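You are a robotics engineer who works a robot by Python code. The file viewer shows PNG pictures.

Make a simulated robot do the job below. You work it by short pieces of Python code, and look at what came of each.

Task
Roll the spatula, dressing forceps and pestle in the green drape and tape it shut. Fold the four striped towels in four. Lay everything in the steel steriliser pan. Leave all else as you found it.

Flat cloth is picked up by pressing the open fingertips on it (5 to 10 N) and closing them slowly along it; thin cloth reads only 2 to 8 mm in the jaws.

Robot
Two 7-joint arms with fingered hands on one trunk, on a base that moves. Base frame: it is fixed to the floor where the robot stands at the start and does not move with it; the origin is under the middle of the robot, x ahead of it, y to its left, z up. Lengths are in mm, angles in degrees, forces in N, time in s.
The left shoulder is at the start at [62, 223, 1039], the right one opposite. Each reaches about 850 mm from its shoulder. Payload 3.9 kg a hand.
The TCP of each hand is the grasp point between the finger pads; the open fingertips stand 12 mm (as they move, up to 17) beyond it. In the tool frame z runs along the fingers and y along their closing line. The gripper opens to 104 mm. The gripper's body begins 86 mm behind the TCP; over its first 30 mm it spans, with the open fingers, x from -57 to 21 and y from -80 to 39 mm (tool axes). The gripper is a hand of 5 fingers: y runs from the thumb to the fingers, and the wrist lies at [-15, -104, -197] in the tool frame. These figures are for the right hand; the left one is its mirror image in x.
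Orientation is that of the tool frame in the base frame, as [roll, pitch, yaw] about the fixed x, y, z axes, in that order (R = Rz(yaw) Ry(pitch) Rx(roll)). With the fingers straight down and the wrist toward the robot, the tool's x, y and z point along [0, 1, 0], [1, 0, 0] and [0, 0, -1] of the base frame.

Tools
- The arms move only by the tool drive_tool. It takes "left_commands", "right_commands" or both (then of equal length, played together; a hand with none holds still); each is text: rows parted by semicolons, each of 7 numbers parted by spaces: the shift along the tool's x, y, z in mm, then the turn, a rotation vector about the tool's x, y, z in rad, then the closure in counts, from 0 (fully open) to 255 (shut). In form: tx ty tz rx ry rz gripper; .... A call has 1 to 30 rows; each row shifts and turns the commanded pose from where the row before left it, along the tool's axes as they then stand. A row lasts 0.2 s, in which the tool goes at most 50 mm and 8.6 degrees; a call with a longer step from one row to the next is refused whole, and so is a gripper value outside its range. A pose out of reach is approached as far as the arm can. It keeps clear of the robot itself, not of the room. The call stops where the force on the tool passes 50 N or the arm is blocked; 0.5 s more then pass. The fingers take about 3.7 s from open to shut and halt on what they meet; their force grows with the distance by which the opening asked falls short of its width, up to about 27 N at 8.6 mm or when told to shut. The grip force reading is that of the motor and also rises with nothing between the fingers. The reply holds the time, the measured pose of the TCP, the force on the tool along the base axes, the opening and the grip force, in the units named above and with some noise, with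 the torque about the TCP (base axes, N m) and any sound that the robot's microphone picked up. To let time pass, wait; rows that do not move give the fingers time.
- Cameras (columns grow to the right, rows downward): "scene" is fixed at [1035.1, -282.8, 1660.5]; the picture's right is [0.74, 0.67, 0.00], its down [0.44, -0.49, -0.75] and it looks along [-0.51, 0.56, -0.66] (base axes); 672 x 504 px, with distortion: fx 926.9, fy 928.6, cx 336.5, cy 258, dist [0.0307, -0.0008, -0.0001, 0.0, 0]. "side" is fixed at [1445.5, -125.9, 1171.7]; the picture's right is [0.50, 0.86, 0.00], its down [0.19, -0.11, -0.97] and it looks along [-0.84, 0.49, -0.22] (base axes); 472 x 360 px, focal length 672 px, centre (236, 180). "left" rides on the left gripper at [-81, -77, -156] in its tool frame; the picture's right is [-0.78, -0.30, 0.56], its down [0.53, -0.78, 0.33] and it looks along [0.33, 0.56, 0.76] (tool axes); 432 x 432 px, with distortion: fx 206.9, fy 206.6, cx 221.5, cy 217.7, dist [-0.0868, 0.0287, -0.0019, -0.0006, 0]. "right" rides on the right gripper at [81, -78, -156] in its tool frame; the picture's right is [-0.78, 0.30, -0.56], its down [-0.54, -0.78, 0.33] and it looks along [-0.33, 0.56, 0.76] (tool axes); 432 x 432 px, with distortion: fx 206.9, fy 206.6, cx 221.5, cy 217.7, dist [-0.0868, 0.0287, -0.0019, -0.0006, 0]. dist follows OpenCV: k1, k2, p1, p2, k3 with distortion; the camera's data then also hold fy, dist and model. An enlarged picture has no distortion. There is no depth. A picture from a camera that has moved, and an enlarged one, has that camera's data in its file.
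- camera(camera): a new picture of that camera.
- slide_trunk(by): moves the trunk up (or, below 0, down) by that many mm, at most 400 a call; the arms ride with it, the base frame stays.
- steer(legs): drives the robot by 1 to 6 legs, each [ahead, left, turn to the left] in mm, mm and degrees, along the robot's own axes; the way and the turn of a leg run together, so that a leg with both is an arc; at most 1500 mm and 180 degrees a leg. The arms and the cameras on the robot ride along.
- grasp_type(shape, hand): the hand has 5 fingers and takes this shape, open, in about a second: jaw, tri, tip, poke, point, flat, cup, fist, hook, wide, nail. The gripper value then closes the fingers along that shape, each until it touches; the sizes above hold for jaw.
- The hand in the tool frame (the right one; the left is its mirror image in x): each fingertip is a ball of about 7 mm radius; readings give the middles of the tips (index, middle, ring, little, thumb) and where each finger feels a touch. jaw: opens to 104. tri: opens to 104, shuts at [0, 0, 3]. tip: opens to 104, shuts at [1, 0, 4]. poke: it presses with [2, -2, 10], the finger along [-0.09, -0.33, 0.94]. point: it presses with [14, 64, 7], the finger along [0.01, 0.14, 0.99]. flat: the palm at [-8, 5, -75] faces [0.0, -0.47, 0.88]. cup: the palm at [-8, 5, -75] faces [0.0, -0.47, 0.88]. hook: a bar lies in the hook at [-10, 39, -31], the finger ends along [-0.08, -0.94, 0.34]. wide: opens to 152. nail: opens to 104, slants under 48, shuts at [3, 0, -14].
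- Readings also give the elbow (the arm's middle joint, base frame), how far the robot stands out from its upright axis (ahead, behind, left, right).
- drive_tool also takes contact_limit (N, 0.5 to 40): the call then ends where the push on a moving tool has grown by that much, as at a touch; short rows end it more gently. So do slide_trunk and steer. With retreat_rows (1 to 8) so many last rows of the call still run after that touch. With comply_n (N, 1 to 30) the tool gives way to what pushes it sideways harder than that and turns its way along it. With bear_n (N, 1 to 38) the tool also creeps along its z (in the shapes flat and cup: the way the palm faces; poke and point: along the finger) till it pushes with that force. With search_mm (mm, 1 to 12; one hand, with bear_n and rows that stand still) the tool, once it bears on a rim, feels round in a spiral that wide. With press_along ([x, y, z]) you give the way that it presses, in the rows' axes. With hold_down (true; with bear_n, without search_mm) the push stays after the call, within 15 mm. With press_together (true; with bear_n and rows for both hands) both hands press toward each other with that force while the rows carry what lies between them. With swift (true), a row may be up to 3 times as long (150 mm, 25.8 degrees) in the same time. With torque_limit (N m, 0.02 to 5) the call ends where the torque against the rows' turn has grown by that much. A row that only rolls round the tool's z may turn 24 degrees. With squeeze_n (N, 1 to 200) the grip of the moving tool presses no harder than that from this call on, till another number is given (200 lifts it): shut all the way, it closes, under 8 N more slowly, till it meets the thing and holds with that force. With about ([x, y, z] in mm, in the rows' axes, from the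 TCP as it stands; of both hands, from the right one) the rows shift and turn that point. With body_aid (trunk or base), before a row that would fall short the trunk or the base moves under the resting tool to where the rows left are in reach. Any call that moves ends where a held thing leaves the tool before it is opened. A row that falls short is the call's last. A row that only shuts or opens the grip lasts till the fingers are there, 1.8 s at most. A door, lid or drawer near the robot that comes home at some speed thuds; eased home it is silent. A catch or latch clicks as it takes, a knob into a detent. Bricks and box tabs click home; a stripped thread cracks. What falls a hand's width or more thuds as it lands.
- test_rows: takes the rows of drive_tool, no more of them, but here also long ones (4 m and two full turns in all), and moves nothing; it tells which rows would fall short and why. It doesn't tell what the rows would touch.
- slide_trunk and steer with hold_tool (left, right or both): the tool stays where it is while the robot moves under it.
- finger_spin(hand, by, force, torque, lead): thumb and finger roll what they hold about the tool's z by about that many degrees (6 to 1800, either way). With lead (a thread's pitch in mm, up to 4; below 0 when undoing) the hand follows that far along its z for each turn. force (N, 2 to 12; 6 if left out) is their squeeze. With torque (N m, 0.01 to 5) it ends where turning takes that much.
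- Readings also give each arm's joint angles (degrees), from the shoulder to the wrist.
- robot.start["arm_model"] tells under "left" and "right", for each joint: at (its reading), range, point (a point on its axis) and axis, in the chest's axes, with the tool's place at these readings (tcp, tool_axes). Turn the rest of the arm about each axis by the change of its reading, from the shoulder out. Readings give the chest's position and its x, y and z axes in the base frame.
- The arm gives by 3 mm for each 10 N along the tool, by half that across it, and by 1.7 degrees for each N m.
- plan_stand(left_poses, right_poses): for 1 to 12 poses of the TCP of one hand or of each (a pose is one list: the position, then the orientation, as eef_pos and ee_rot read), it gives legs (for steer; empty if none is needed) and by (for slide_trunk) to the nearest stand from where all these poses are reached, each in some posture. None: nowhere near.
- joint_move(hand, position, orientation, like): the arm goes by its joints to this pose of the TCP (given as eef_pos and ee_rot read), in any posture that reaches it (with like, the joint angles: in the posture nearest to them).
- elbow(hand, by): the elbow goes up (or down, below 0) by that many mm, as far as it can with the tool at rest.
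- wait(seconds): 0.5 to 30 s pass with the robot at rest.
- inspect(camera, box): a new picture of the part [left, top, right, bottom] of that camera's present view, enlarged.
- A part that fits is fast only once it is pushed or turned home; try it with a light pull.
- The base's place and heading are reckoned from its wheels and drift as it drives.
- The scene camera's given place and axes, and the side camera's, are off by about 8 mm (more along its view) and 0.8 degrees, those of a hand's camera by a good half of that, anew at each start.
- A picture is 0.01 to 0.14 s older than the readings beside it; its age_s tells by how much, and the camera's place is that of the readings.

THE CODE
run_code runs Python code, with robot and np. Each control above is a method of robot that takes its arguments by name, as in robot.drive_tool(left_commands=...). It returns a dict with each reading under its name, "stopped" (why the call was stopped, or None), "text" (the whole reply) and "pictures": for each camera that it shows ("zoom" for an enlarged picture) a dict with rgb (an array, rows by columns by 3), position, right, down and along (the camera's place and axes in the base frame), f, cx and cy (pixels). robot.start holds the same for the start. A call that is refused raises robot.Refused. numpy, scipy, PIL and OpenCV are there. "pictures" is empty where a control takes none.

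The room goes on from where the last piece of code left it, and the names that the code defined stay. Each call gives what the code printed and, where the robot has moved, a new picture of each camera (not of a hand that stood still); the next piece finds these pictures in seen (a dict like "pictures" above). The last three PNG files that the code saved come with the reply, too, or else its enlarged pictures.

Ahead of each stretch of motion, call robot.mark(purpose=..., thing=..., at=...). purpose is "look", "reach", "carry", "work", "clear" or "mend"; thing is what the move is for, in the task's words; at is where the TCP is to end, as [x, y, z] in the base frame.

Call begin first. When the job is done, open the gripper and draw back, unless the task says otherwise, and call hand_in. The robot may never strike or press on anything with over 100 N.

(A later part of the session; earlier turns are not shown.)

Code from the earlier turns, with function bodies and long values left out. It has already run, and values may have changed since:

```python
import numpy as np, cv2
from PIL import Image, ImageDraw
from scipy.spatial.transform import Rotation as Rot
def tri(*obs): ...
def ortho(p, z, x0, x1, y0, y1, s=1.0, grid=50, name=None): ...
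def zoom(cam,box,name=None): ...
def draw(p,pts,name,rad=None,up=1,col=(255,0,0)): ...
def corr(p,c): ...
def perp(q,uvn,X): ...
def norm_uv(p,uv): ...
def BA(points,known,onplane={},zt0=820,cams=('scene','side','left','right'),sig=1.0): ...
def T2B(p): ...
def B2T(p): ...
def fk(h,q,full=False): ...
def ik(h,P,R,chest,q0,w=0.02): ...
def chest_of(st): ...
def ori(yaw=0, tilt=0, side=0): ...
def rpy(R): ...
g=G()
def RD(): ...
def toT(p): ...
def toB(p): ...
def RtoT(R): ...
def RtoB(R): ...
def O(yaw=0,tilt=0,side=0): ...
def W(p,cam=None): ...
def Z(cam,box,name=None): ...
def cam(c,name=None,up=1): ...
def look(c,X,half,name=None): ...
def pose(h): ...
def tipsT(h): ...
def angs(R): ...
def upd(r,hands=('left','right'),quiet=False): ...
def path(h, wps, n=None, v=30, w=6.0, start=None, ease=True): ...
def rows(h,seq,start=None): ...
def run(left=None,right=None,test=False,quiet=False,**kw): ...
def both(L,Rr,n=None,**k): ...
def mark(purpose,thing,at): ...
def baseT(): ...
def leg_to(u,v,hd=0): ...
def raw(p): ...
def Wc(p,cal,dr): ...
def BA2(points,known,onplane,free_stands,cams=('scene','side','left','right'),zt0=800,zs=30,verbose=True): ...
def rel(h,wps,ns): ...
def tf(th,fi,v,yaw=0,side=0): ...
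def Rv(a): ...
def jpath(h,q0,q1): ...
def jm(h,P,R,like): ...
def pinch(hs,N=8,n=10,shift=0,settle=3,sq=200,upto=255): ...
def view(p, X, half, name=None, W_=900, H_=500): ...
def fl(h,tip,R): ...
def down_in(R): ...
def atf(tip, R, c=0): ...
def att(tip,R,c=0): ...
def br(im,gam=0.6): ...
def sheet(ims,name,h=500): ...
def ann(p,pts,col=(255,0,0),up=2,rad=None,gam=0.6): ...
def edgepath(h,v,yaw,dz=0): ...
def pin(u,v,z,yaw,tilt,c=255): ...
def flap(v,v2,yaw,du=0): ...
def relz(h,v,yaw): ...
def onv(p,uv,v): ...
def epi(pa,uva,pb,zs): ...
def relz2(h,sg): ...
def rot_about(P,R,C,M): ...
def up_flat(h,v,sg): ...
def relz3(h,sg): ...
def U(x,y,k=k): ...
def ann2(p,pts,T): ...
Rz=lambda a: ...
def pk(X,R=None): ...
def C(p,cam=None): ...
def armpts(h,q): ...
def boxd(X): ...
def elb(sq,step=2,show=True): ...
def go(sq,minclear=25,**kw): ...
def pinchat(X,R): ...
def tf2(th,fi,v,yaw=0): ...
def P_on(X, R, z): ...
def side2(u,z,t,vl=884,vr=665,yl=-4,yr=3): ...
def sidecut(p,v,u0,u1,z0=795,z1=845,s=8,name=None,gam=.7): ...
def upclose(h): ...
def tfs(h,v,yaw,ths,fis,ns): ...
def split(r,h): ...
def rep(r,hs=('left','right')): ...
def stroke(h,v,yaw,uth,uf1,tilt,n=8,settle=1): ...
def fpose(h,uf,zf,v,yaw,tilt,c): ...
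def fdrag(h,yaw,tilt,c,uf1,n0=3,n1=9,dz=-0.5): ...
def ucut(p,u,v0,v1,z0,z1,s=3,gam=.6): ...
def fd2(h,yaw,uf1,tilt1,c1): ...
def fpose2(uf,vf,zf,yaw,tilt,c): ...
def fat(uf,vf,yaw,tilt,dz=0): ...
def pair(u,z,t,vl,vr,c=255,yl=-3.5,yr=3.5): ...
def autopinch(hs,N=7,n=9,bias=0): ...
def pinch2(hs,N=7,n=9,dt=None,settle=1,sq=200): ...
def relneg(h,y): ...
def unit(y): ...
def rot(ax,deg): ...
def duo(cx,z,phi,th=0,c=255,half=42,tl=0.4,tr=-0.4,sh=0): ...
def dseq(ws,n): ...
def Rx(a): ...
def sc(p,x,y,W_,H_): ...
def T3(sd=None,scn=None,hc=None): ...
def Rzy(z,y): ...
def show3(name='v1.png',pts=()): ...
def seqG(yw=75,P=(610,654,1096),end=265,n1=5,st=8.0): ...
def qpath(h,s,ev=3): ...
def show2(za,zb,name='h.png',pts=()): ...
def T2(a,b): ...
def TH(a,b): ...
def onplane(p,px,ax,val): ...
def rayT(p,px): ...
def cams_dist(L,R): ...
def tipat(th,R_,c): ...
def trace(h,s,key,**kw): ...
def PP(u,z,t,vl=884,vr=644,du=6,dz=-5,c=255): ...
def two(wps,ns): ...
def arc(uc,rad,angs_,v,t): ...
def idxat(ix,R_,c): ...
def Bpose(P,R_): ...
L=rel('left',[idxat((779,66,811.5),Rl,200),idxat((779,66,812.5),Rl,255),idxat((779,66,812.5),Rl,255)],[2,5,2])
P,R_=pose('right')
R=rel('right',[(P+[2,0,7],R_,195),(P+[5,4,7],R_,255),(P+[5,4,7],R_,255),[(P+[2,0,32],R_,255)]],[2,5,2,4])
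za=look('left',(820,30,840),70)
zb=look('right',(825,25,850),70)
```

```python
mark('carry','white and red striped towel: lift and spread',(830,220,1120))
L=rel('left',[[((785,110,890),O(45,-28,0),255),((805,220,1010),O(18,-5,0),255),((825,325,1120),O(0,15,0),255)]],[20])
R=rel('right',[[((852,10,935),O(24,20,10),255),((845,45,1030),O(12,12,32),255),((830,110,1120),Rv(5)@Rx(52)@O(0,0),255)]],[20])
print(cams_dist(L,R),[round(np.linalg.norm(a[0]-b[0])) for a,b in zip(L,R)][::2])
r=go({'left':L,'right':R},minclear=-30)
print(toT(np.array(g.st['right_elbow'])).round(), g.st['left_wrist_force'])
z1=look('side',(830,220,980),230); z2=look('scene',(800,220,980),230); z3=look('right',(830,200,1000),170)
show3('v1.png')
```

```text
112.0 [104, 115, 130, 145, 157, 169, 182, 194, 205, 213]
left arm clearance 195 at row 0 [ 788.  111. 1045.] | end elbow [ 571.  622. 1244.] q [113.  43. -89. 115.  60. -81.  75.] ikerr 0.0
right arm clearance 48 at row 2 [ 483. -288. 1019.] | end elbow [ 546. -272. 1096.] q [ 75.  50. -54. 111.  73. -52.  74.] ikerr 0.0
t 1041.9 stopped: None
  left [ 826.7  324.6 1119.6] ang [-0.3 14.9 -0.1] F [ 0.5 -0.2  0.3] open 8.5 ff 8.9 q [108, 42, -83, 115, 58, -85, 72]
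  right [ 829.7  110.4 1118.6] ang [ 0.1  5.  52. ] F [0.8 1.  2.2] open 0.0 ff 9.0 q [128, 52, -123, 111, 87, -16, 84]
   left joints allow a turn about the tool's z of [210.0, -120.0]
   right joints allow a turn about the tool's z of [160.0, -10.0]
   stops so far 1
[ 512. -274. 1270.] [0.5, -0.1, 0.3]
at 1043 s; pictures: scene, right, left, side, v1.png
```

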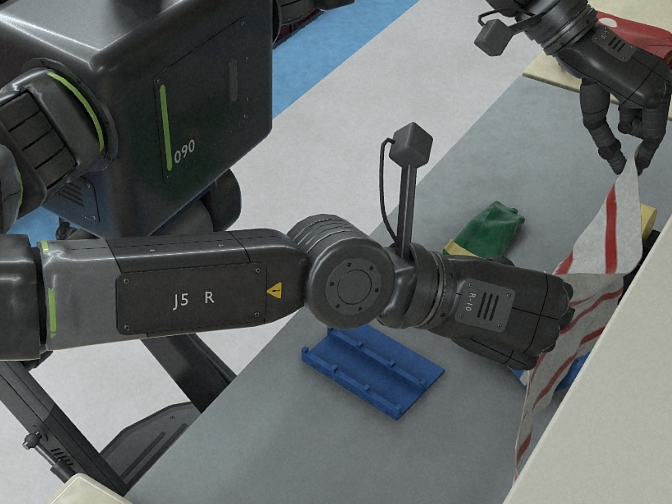

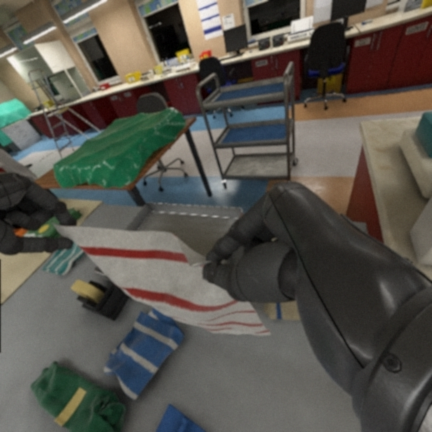

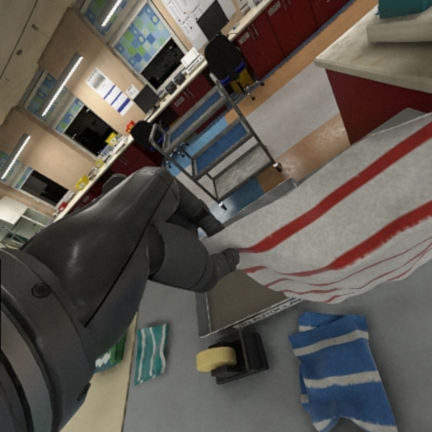

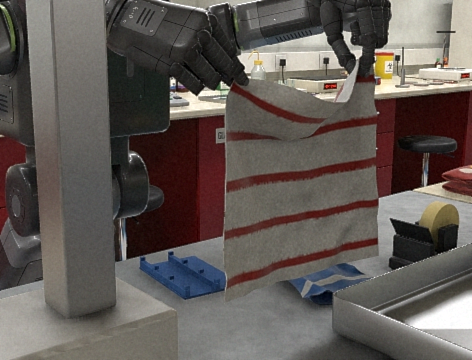

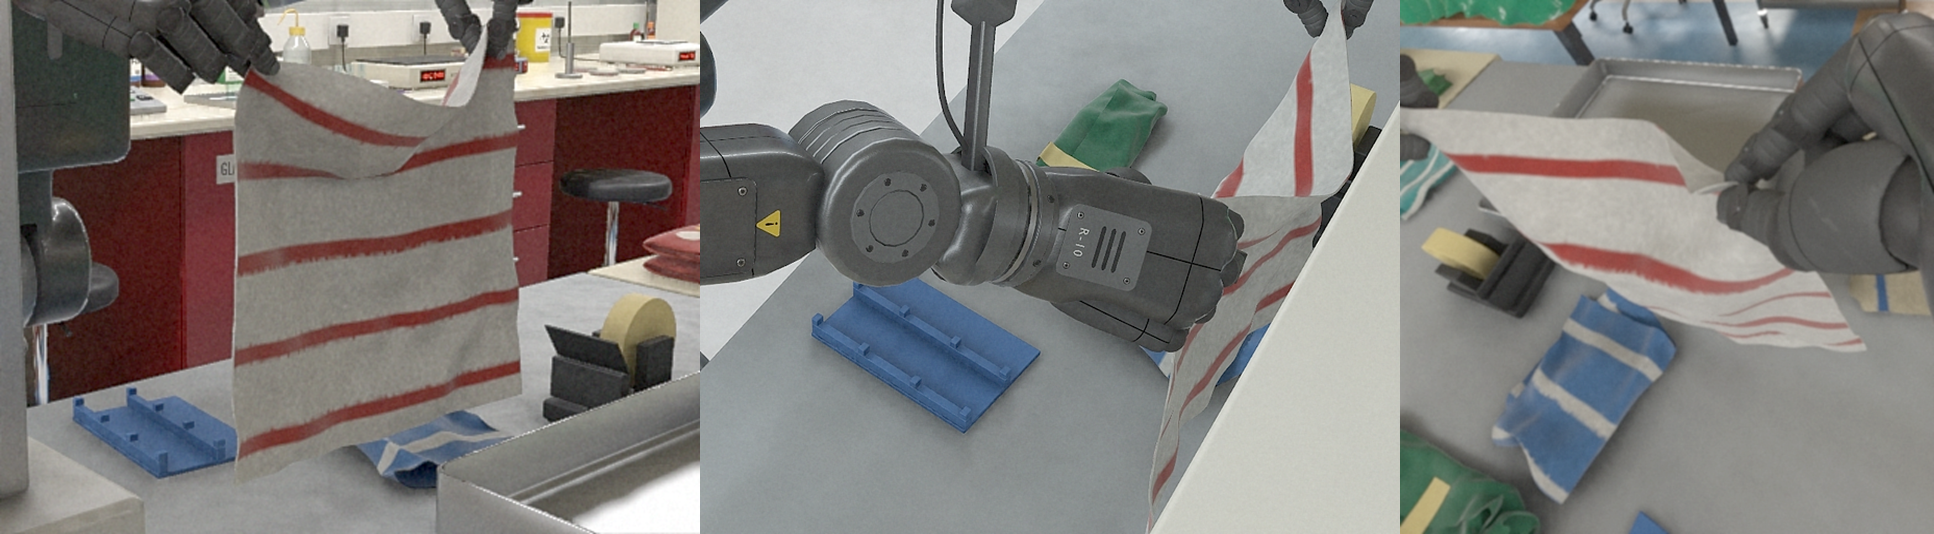

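```python
a=T3(sd=(237,484),hc=(1868,351)); 
pl=cam('left')
X,e=tri((z1,sc(z1,521,393,700,534)),(pl,sc(pl,332,303,432,432))); print(X.round(),e)
for px in [(521,393),(517,130),(513,40),(237,484),(236,265),(238,92)]: print(px,onplane(z1,sc(z1,px[0],px[1],700,534),0,832).round())
print(tipsT('left').round()[[0,4]],tipsT('right').round()[[0,4]])
za=look('side',(828,330,1110),50); zb=look('side',(828,110,1110),50)
Image.fromarray(np.hstack([cv2.resize(ann(z,(),up=2,gam=.7),(900,686)) for z in (zb,za)])).save('h.png')
```

```text
[841.8  83.7 867. ] [5.8 5.8]
[848. 312. 871.] [27. 27.]
(521, 393) [832. 375. 860.]
(517, 130) [ 832.  355. 1060.]
(513, 40) [ 832.  346. 1123.]
(237, 484) [832.  99. 861.]
(236, 265) [ 832.   98. 1000.]
(238, 92) [ 832.  100. 1102.]
[[ 835.  323. 1118.]
 [ 820.  324. 1117.]] [[ 834.  115. 1118.]
 [ 821.  113. 1115.]]
at 1047 s; pictures: h.png
```

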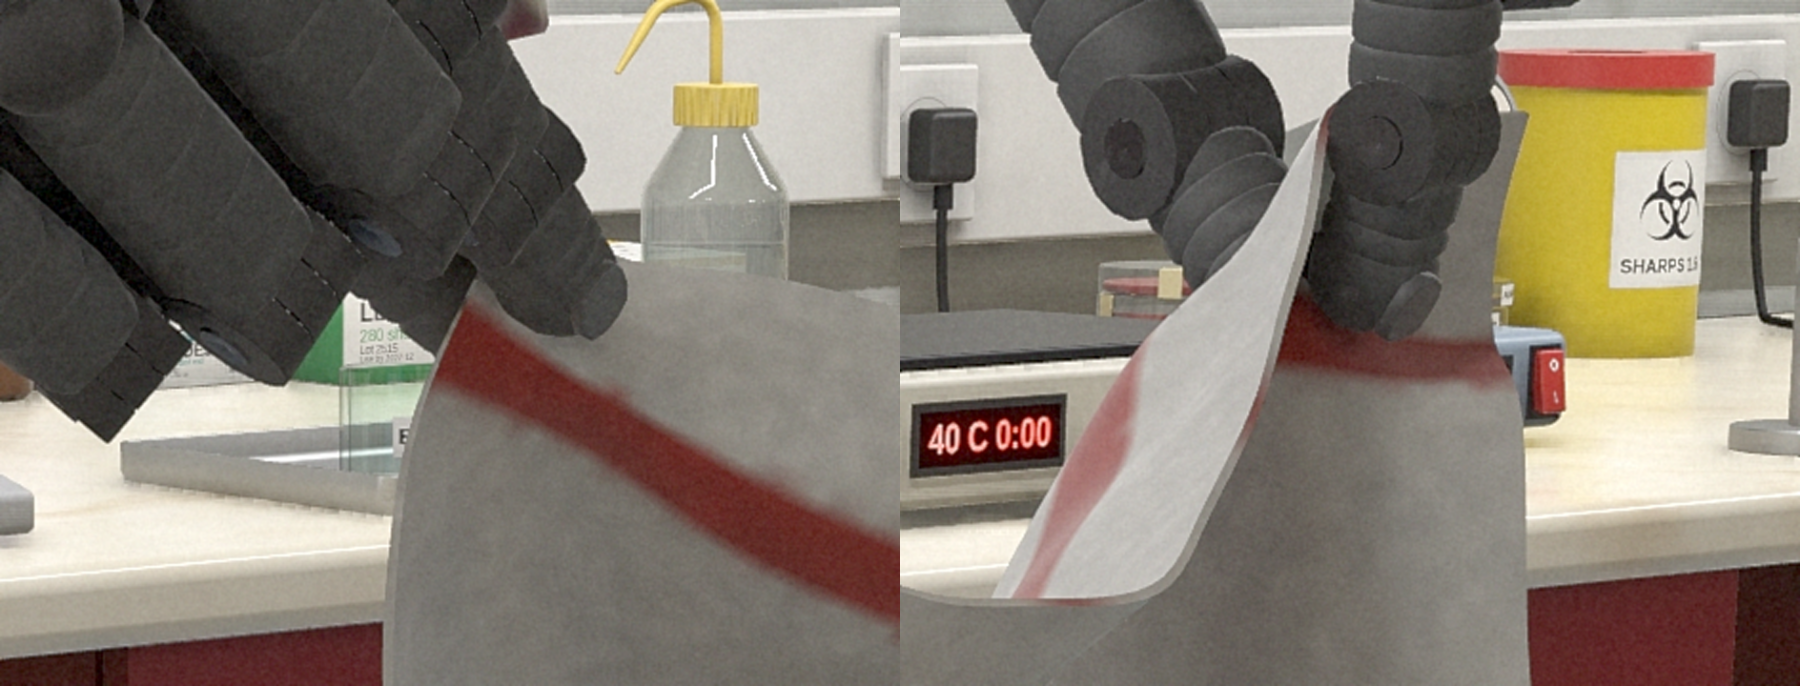

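```python
mark('carry','white and red striped towel: to the folding place',(600,765,1110))
L=rel('left',[[((775,340,1120),O(0,12,0),255)]],[7]); R=rel('right',[[((777,100,1124),Rv(5)@Rx(52)@O(0,0),255)]],[7])
r=go({'left':L,'right':R},minclear=-30); print(g.st['left_wrist_force'])
b,hd=baseT()
l1=leg_to(200,330,0); 
l2=[130-200,742-330,0]
print(l1,l2)
upd(robot.steer(legs=[l1,l2])); print(baseT())
z1=look('side',(600,760,980),230); z2=look('scene',(600,760,960),230); z3=look('right',(600,740,1000),170)
show3('v1.png')
```

```text
left arm clearance 378 at row 0 [ 570.  624. 1244.] | end elbow [ 547.  644. 1255.] q [118.  47. -90. 123.  66. -84.  77.] ikerr 0.0
right arm clearance 128 at row 2 [ 531. -282. 1099.] | end elbow [ 511. -298. 1105.] q [ 74.  58. -53. 122.  73. -52.  80.] ikerr 0.0
t 1049.5 stopped: None
  left [ 774.3  340.  1120.6] ang [-0.2 12.1  0.3] F [ 0.5 -0.4  0.5] open 8.5 ff 9.0 q [110, 46, -81, 123, 64, -90, 75]
  right [ 776.    99.5 1124.4] ang [ 0.1  5.1 52. ] F [1.  1.2 2.3] open 0.0 ff 8.8 q [133, 60, -124, 122, 78, -20, 93]
   left joints allow a turn about the tool's z of [220.0, -130.0]
   right joints allow a turn about the tool's z of [150.0, -10.0]
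   stops so far 1
[0.6, -0.3, 0.5]
[-105.6, 133.1, -0.2] [-70, 412, 0]
t 1053.7 stopped: None
  left [ 602.6  881.4 1120.2] ang [-0.7 12.   0.3] F [ 0.6 -0.3  0.4] open 8.5 ff 9.0 q [110, 46, -81, 123, 64, -90, 75]
  right [ 602.3  641.5 1124.2] ang [-0.4  5.  52. ] F [0.9 1.1 2.3] open 0.0 ff 9.3 q [133, 60, -124, 122, 78, -20, 93]
   stops so far 1
(array([132.2, 742. ]), np.float64(-0.7016955464348547))
at 1055 s; pictures: scene, right, left, side, v1.png
```

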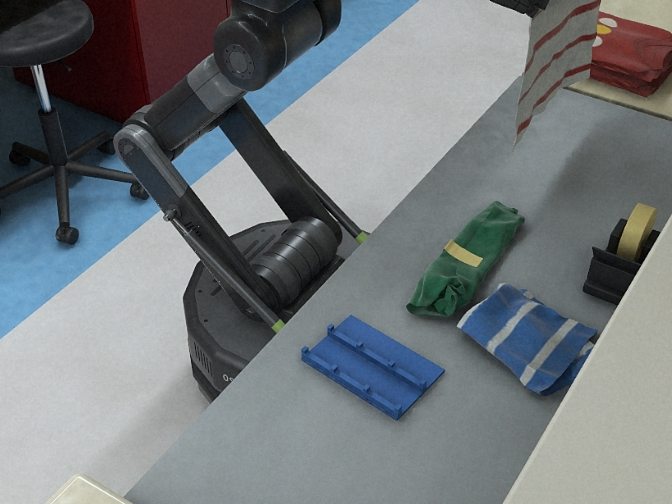

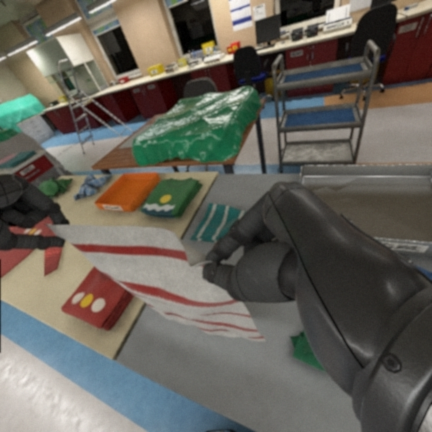

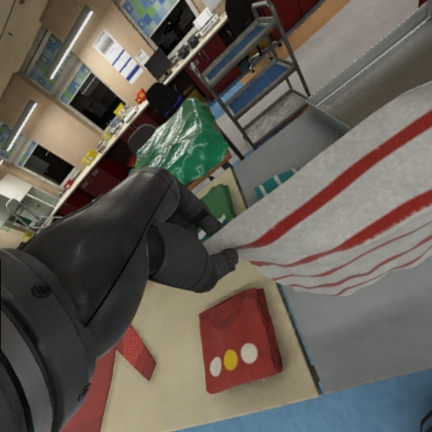

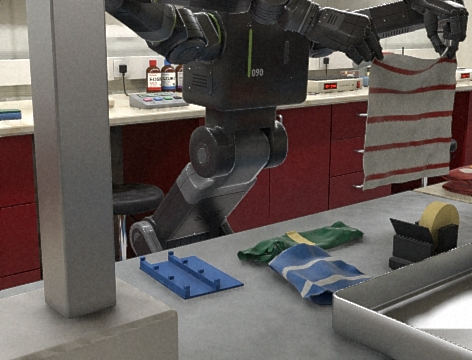

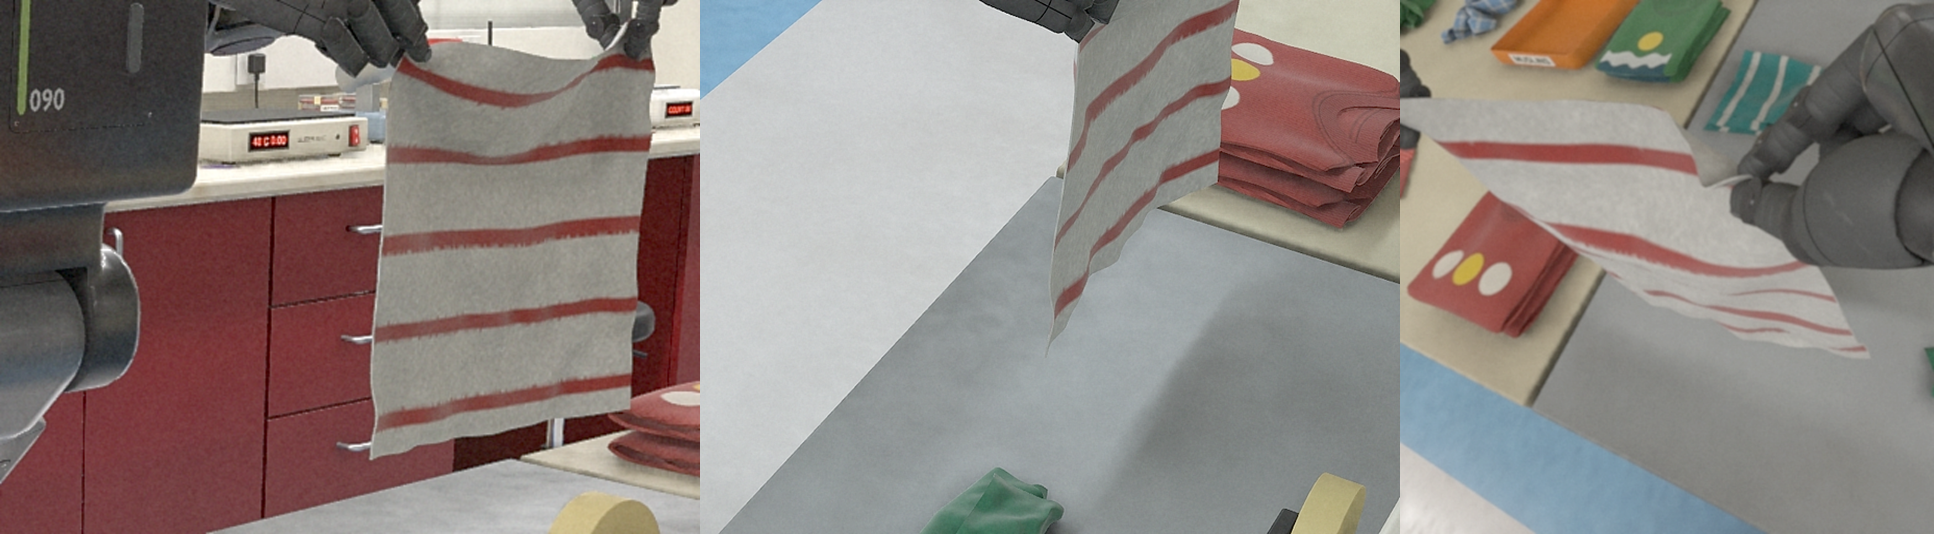

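```python
T3((371,460),(1046,356)); T3((371,460),(1046,356),(1869,357)); T3((630,409),(1218,181))
pts=[*tipsT('right')[[0,4]],*tipsT('left')[[0,4]]]
za=look('side',(605,880,1115),50); zb=look('side',(605,645,1115),50)
Image.fromarray(np.hstack([cv2.resize(ann(z,pts,up=2,gam=.7),(900,686)) for z in (zb,za)])).save('h.png')
```

```text
[609.1 616.9 874.5] [2. 2.]
[605.1 620.1 872. ] [0.5 4.2 3.7]
[624.7 876.1 874.3] [2.2 2.2]
at 1055 s; pictures: h.png
```

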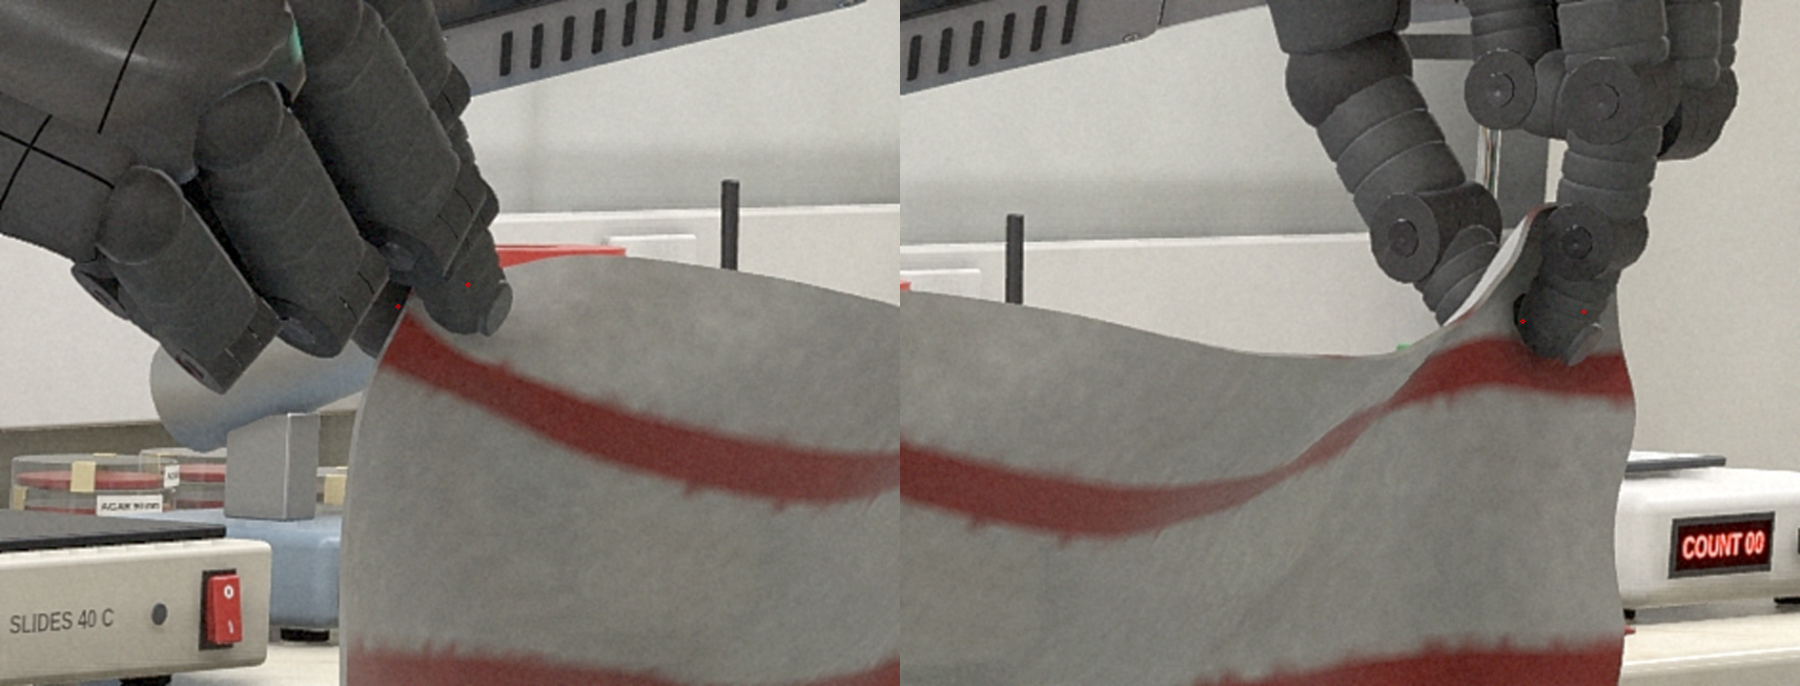

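```python
mark('work','white and red striped towel: first fold, lay the lower half',(745,765,922))
def LW(u,z,t): return ((u,888,z),O(0,t,0),255)
def RW(u,z,t,f=0): 
    R0=Rv(t)@Rx(52)@O(0,0); R1=O(55,45,0)
    return ((u,641,z+5),(Rot.from_matrix(R0)*Rot.from_rotvec((Rot.from_matrix(R0).inv()*Rot.from_matrix(R1)).as_rotvec()*f)).as_matrix(),255)
pts_=[(592,1085,10),(598,1052,8),(637,1031,8),(686,1003,10),(726,965,14),(744,922,18)]
L=rel('left',[[LW(*p_) for p_ in pts_]],[22]); R=rel('right',[[RW(p_[0],p_[1],p_[2]-5) for p_ in pts_]],[22])
r=go({'left':L,'right':R})
if r: print(r['left_wrist_force'])
z1=look('side',(680,760,860),180); z2=look('scene',(680,750,850),190); z3=look('right',(680,720,830),150)
show3('v1.png')
p=cam('scene'); im=ortho(p,803,500,860,560,960,2.0,50,'o.png')
```

```text
left arm clearance 189 at row 21 [ 407. 1147. 1043.] | end elbow [ 407. 1147. 1043.] q [ 67.  38. -69. 100.  23. -69.  64.] ikerr 0.0
right arm clearance 129 at row 21 [439. 388. 974.] | end elbow [351. 344. 956.] q [ 45.  34. -38.  87.  70. -35.  33.] ikerr 0.0
t 1060.0 stopped: None
  left [744.2 887.  922.5] ang [ 0.  18.1 -0.1] F [ 0.6 -0.3  0.7] open 8.5 ff 9.3 q [86, 40, -93, 101, 28, -63, 79]
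  right [744.9 640.1 927.1] ang [-0.  12.7 52. ] F [0.8 1.1 2.4] open 0.0 ff 9.7 q [85, 45, -103, 87, 47, -1, 93]
   left joints allow a turn about the tool's z of [40.0, -140.0]
   right joints allow a turn about the tool's z of [150.0, -90.0]
   stops so far 1
[0.6, -0.2, 0.7]
at 1060 s; pictures: scene, right, left, side, v1.png, o.png
```

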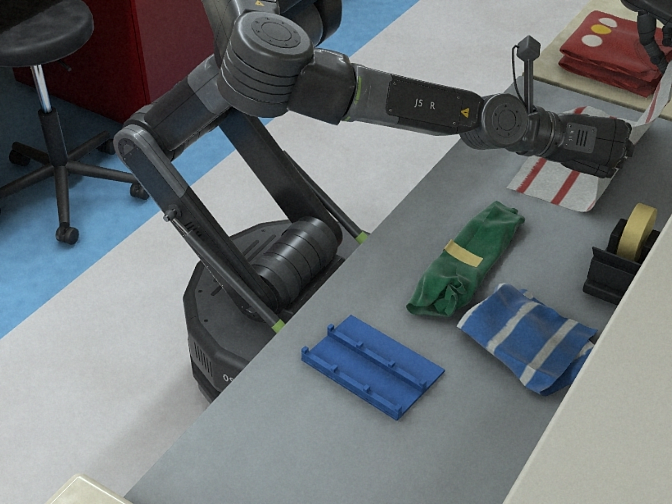

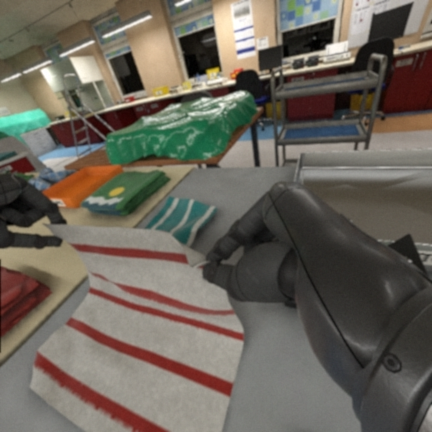

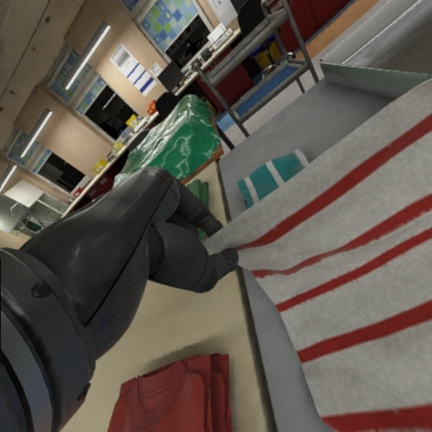

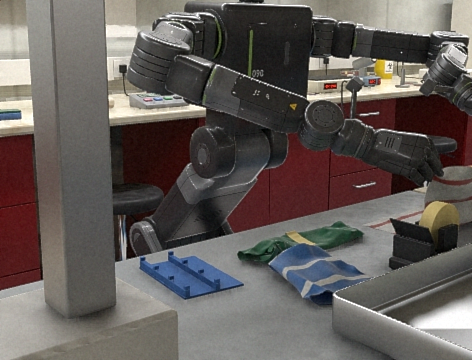

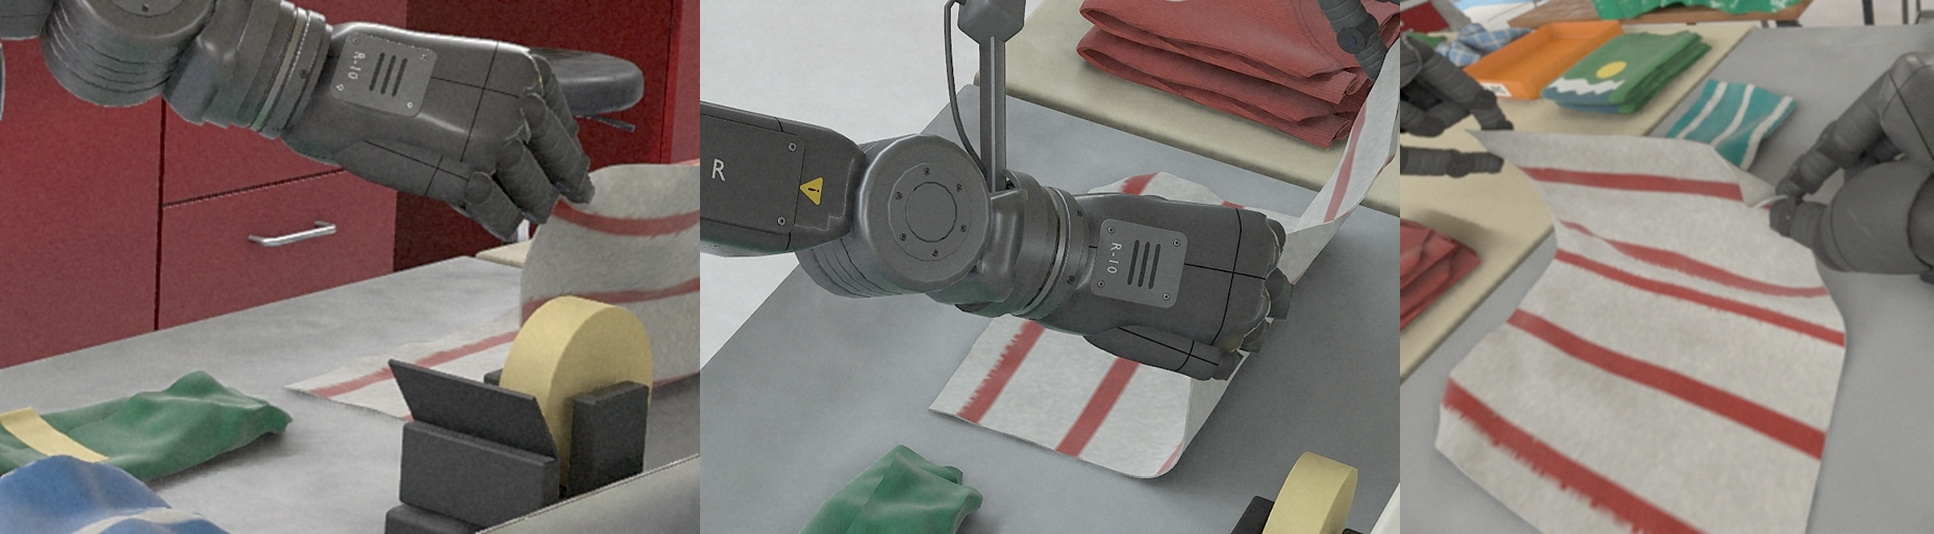

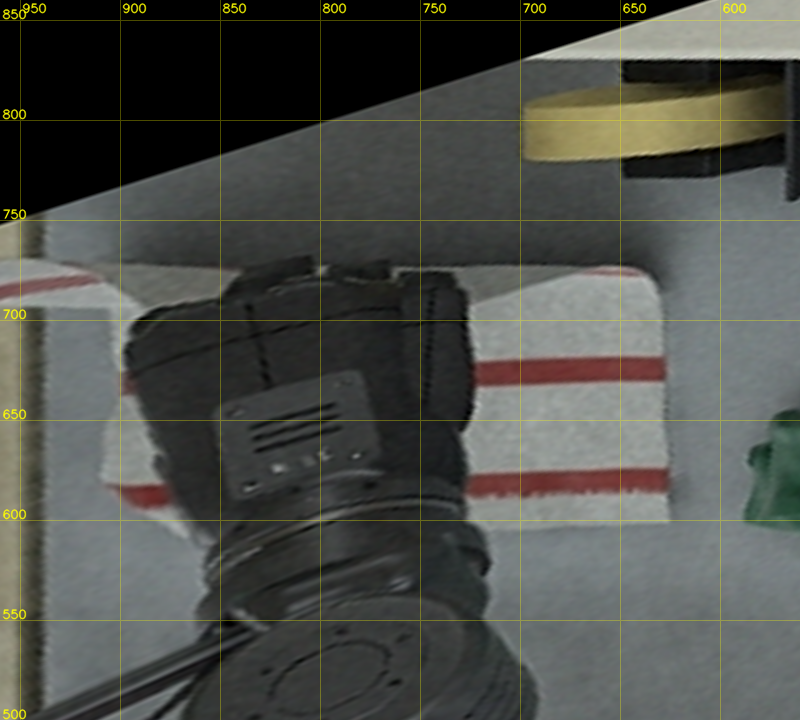

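```python
import inspect as _insp
for h in ('left','right'):
    p=pose(h); print(h, np.round(p[0],1), np.round(angs(p[1]),1) if callable(angs) else '', g.grip[h])
print(baseT())
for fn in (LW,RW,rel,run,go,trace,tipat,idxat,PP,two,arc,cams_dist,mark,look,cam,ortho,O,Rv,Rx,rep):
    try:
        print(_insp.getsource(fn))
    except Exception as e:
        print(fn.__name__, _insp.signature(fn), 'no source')
```

```text
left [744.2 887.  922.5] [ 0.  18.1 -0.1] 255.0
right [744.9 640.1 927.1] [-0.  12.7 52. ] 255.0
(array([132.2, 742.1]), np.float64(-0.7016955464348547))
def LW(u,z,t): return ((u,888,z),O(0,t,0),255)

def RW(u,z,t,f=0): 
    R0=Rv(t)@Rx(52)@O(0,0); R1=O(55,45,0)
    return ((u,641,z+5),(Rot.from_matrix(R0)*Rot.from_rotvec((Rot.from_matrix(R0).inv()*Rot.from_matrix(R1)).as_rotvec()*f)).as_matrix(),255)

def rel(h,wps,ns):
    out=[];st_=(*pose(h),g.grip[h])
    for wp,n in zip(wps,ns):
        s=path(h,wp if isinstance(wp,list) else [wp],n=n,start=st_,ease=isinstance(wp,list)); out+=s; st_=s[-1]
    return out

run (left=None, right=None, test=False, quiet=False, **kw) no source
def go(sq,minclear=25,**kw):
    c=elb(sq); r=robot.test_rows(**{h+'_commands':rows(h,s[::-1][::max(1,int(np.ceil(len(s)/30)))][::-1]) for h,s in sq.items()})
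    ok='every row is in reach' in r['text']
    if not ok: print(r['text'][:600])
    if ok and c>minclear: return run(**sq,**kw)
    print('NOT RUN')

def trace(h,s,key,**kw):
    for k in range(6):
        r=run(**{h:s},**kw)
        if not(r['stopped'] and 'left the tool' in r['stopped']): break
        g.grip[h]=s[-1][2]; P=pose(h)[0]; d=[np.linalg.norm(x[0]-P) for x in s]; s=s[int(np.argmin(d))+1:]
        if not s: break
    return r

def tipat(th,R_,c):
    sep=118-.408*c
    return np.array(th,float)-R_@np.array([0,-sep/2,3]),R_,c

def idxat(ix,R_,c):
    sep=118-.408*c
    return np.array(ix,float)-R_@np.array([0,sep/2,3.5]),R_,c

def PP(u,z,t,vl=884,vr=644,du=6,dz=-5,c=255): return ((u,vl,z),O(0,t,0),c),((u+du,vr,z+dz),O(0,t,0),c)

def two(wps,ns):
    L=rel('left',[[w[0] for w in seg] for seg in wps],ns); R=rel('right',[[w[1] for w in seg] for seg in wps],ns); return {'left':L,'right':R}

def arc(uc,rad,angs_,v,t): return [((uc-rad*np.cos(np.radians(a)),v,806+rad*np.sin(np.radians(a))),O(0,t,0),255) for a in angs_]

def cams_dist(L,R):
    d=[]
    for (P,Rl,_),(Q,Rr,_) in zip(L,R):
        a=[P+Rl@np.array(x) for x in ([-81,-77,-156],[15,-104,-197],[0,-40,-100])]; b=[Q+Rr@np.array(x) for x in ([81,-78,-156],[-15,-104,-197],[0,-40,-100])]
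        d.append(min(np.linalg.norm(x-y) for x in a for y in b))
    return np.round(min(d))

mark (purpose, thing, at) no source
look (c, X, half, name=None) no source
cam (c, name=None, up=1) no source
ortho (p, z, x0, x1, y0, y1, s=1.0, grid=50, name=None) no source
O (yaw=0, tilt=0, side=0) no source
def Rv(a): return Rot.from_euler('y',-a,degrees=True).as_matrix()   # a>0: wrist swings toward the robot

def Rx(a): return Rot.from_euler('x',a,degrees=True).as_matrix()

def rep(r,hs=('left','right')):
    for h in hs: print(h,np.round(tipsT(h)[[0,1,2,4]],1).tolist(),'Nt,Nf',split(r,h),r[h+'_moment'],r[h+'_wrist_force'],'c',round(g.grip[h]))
at 1060 s; pictures: none, as the robot has not moved
```

```python
z1=look('scene',(700,760,850),220,'a.png'); z2=look('side',(700,760,850),220,'b.png'); p=cam('right','c.png',2)
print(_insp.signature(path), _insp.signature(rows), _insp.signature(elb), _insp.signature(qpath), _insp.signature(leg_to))
```

```text
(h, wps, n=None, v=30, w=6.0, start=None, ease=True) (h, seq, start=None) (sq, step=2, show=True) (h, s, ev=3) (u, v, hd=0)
at 1060 s; pictures: a.png, b.png, c.png
```

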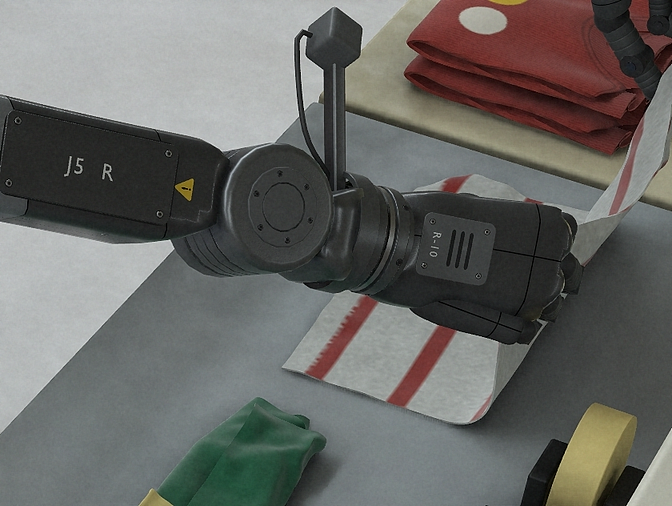

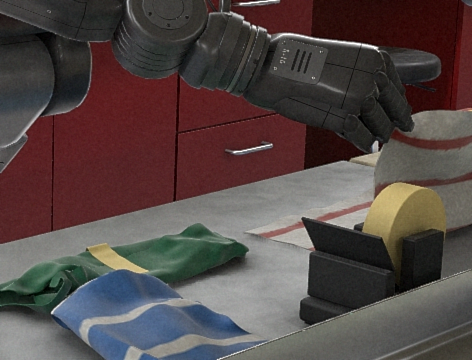

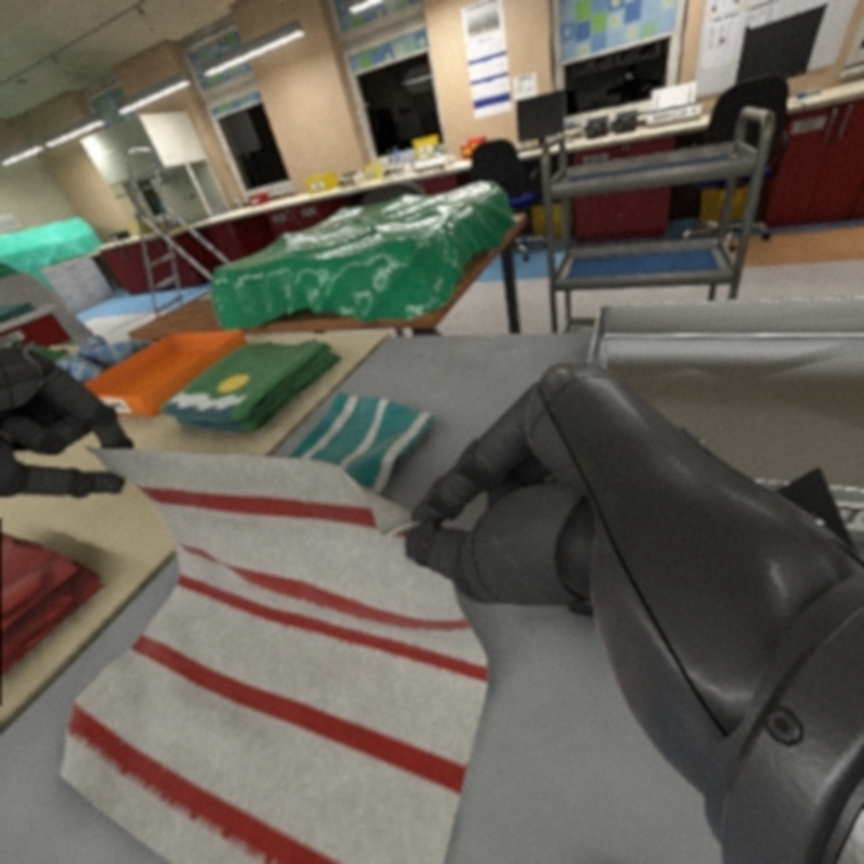

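```python
def RW2(u,z,t,f): 
    w=RW(u,z,t,f); return ((u,641,z),w[1],255)
L=rel('left',[[((703,887,916),O(0,24,0),255),((667,887,899),O(0,32,0),255),((639,887,871),O(0,39,0),255),((622,887,841),O(0,44,0),255),((616,887,823),O(0,45,0),255)]],[16])
R=rel('right',[[RW2(702,922,13,.25),RW2(664,904,13,.5),RW2(635,875,13,.75),RW2(619,843,13,.93),RW2(614,824,13,1)]],[16])
print(cams_dist(L,R)); print(qpath('right',R))
mark('work','white/red striped towel',(614,641,824))
r=go({'left':L,'right':R},minclear=0)
if r: rep(r)
z1=look('scene',(660,760,820),200,'a.png'); pl=cam('left','b.png',2); pr=cam('right','c.png',2)
```

```text
237.0
right 0 [741. 640. 927.] [ 53.  41. -55.  88.  75. -25.  39.] 0.0
right 3 [708. 641. 923.] [ 38.  37. -36.  95.  70. -33.  22.] 0.0
right 6 [674. 641. 911.] [ 30.  37. -30. 101.  74. -32.   3.] 0.0
right 9 [647. 641. 889.] [ 21.  33. -22. 103.  80. -35. -21.] 0.0
right 12 [625. 641. 858.] [ 14.  28. -16. 103.  87. -40. -47.] 0.0
right 15 [614. 641. 824.] [ 10.  24. -13.  99.  92. -44. -67.] 0.0
None
left arm clearance 68 at row 15 [403. 902. 889.] | end elbow [ 182. 1108.  861.] q [  4.  28. -37. 117. -47. -47.  70.] ikerr 0.0
right arm clearance 40 at row 15 [504. 458. 890.] | end elbow [211. 389. 855.] q [ 10.  24. -13.  99.  92. -44. -67.] ikerr 0.0
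t 1064.5 stopped: None
  left [617.  887.5 823.4] ang [-0.2 44.8  0.1] F [ 0.3 -0.5  0.8] open 8.7 ff 8.9 q [59, 44, -106, 117, -36, -82, 110]
  right [614.9 640.8 822.9] ang [55.2 45.2 -0.1] F [0.9 1.2 1.8] open 0.0 ff 9.3 q [40, 52, -68, 98, 5, 14, 48]
   left joints allow a turn about the tool's z of [100.0, -130.0]
   right joints allow a turn about the tool's z of [130.0, -250.0]
   stops so far 1
left [[623.0, 885.6, 827.0], [574.8, 895.8, 864.1], [567.8, 912.7, 867.0], [612.8, 887.2, 817.8]] Nt,Nf [-7.8  8.6] [0.03, 0.13, 0.07] [0.4, -0.4, 0.8] c 255
right [[616.2, 647.1, 822.8], [596.6, 600.0, 862.5], [606.8, 585.7, 866.7], [613.9, 637.8, 815.2]] Nt,Nf [-17.9  19.7] [-0.29, 0.14, 0.01] [0.7, 1.3, 1.8] c 255
at 1065 s; pictures: scene, right, left, side, a.png, b.png, c.png
```

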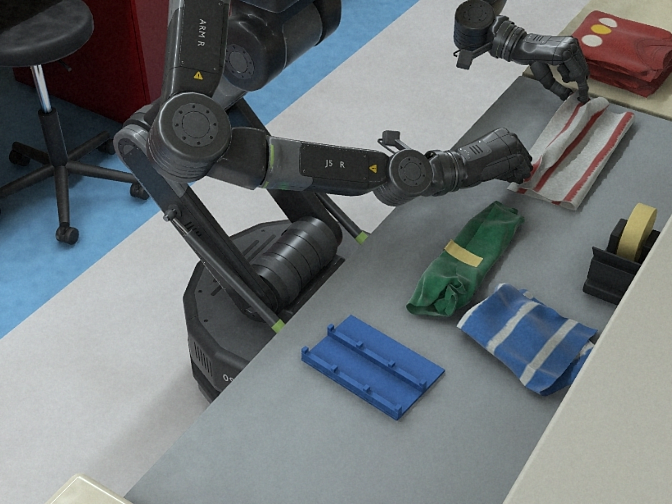

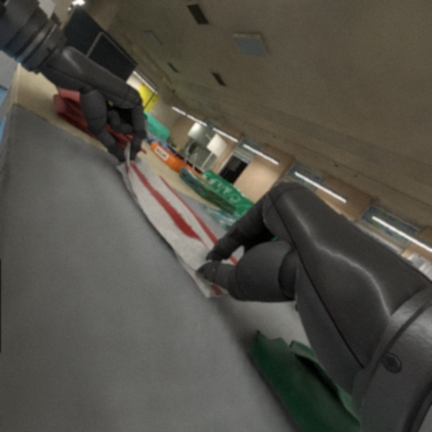

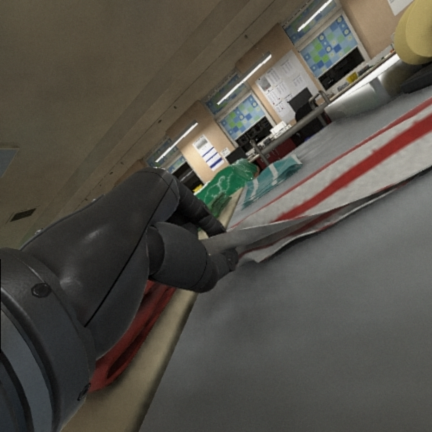

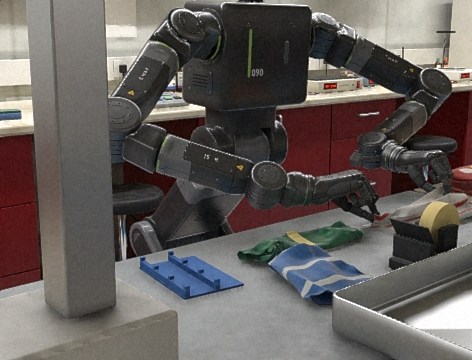

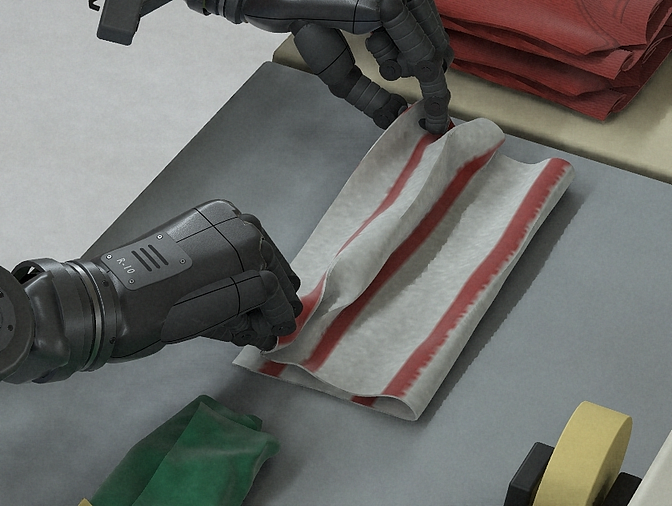

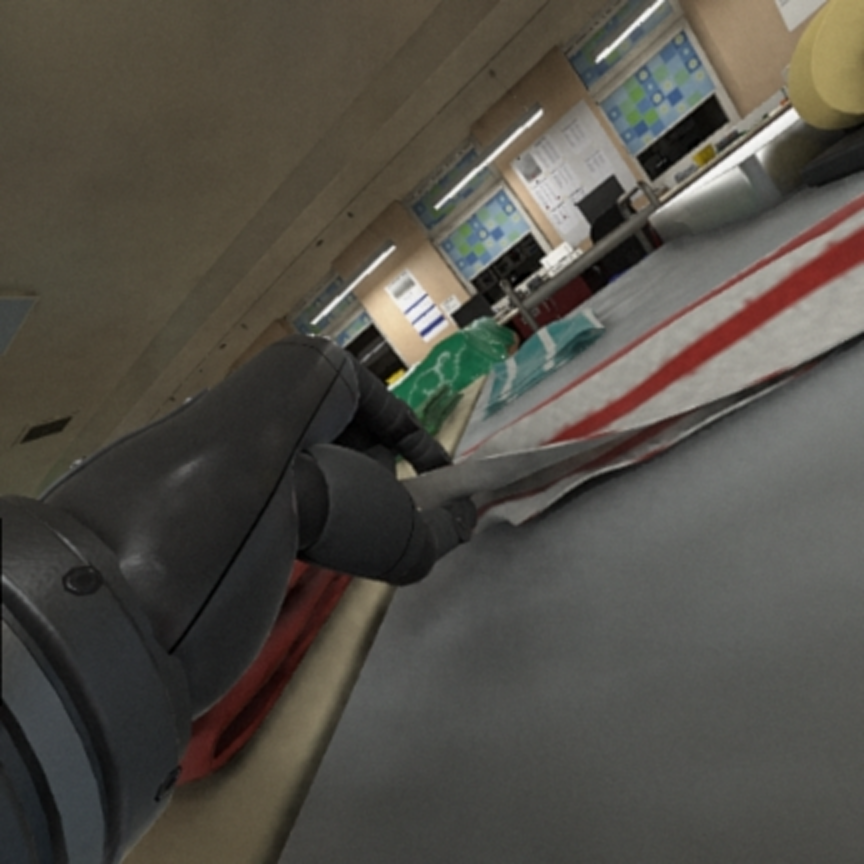

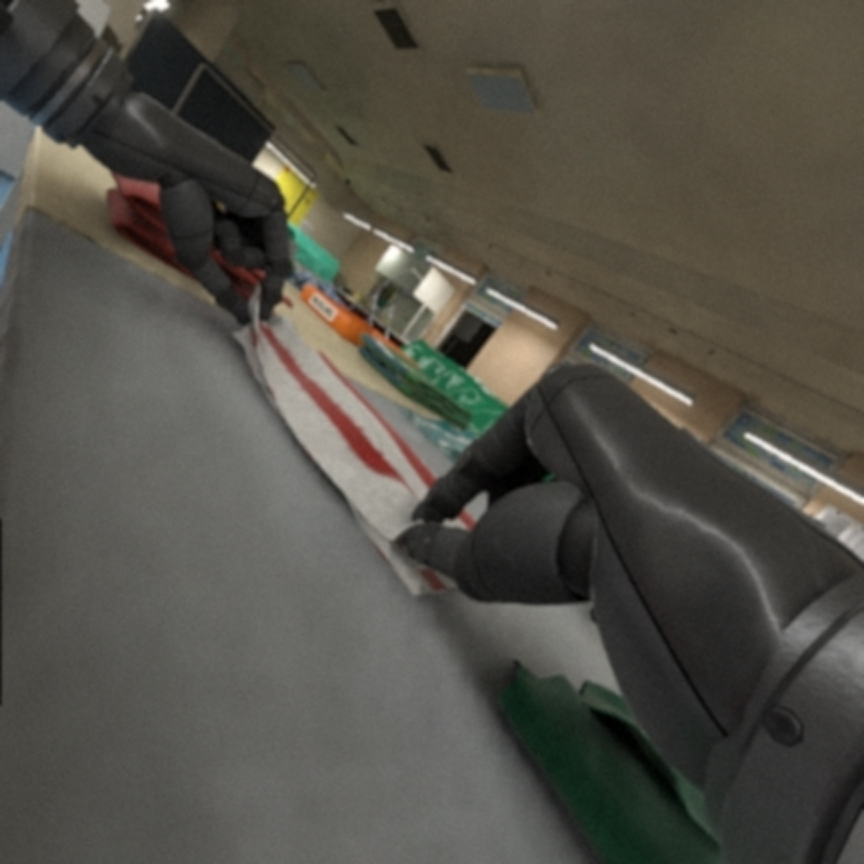

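```python
z1=look('scene',(660,760,810),200); ortho(z1,805,560,780,590,940,s=2.6,grid=50,name='a.png')
z2=look('scene',(620,650,815),70,'b.png'); z3=look('scene',(630,880,815),70,'c.png')
```

```text
at 1065 s; pictures: a.png, b.png, c.png
```

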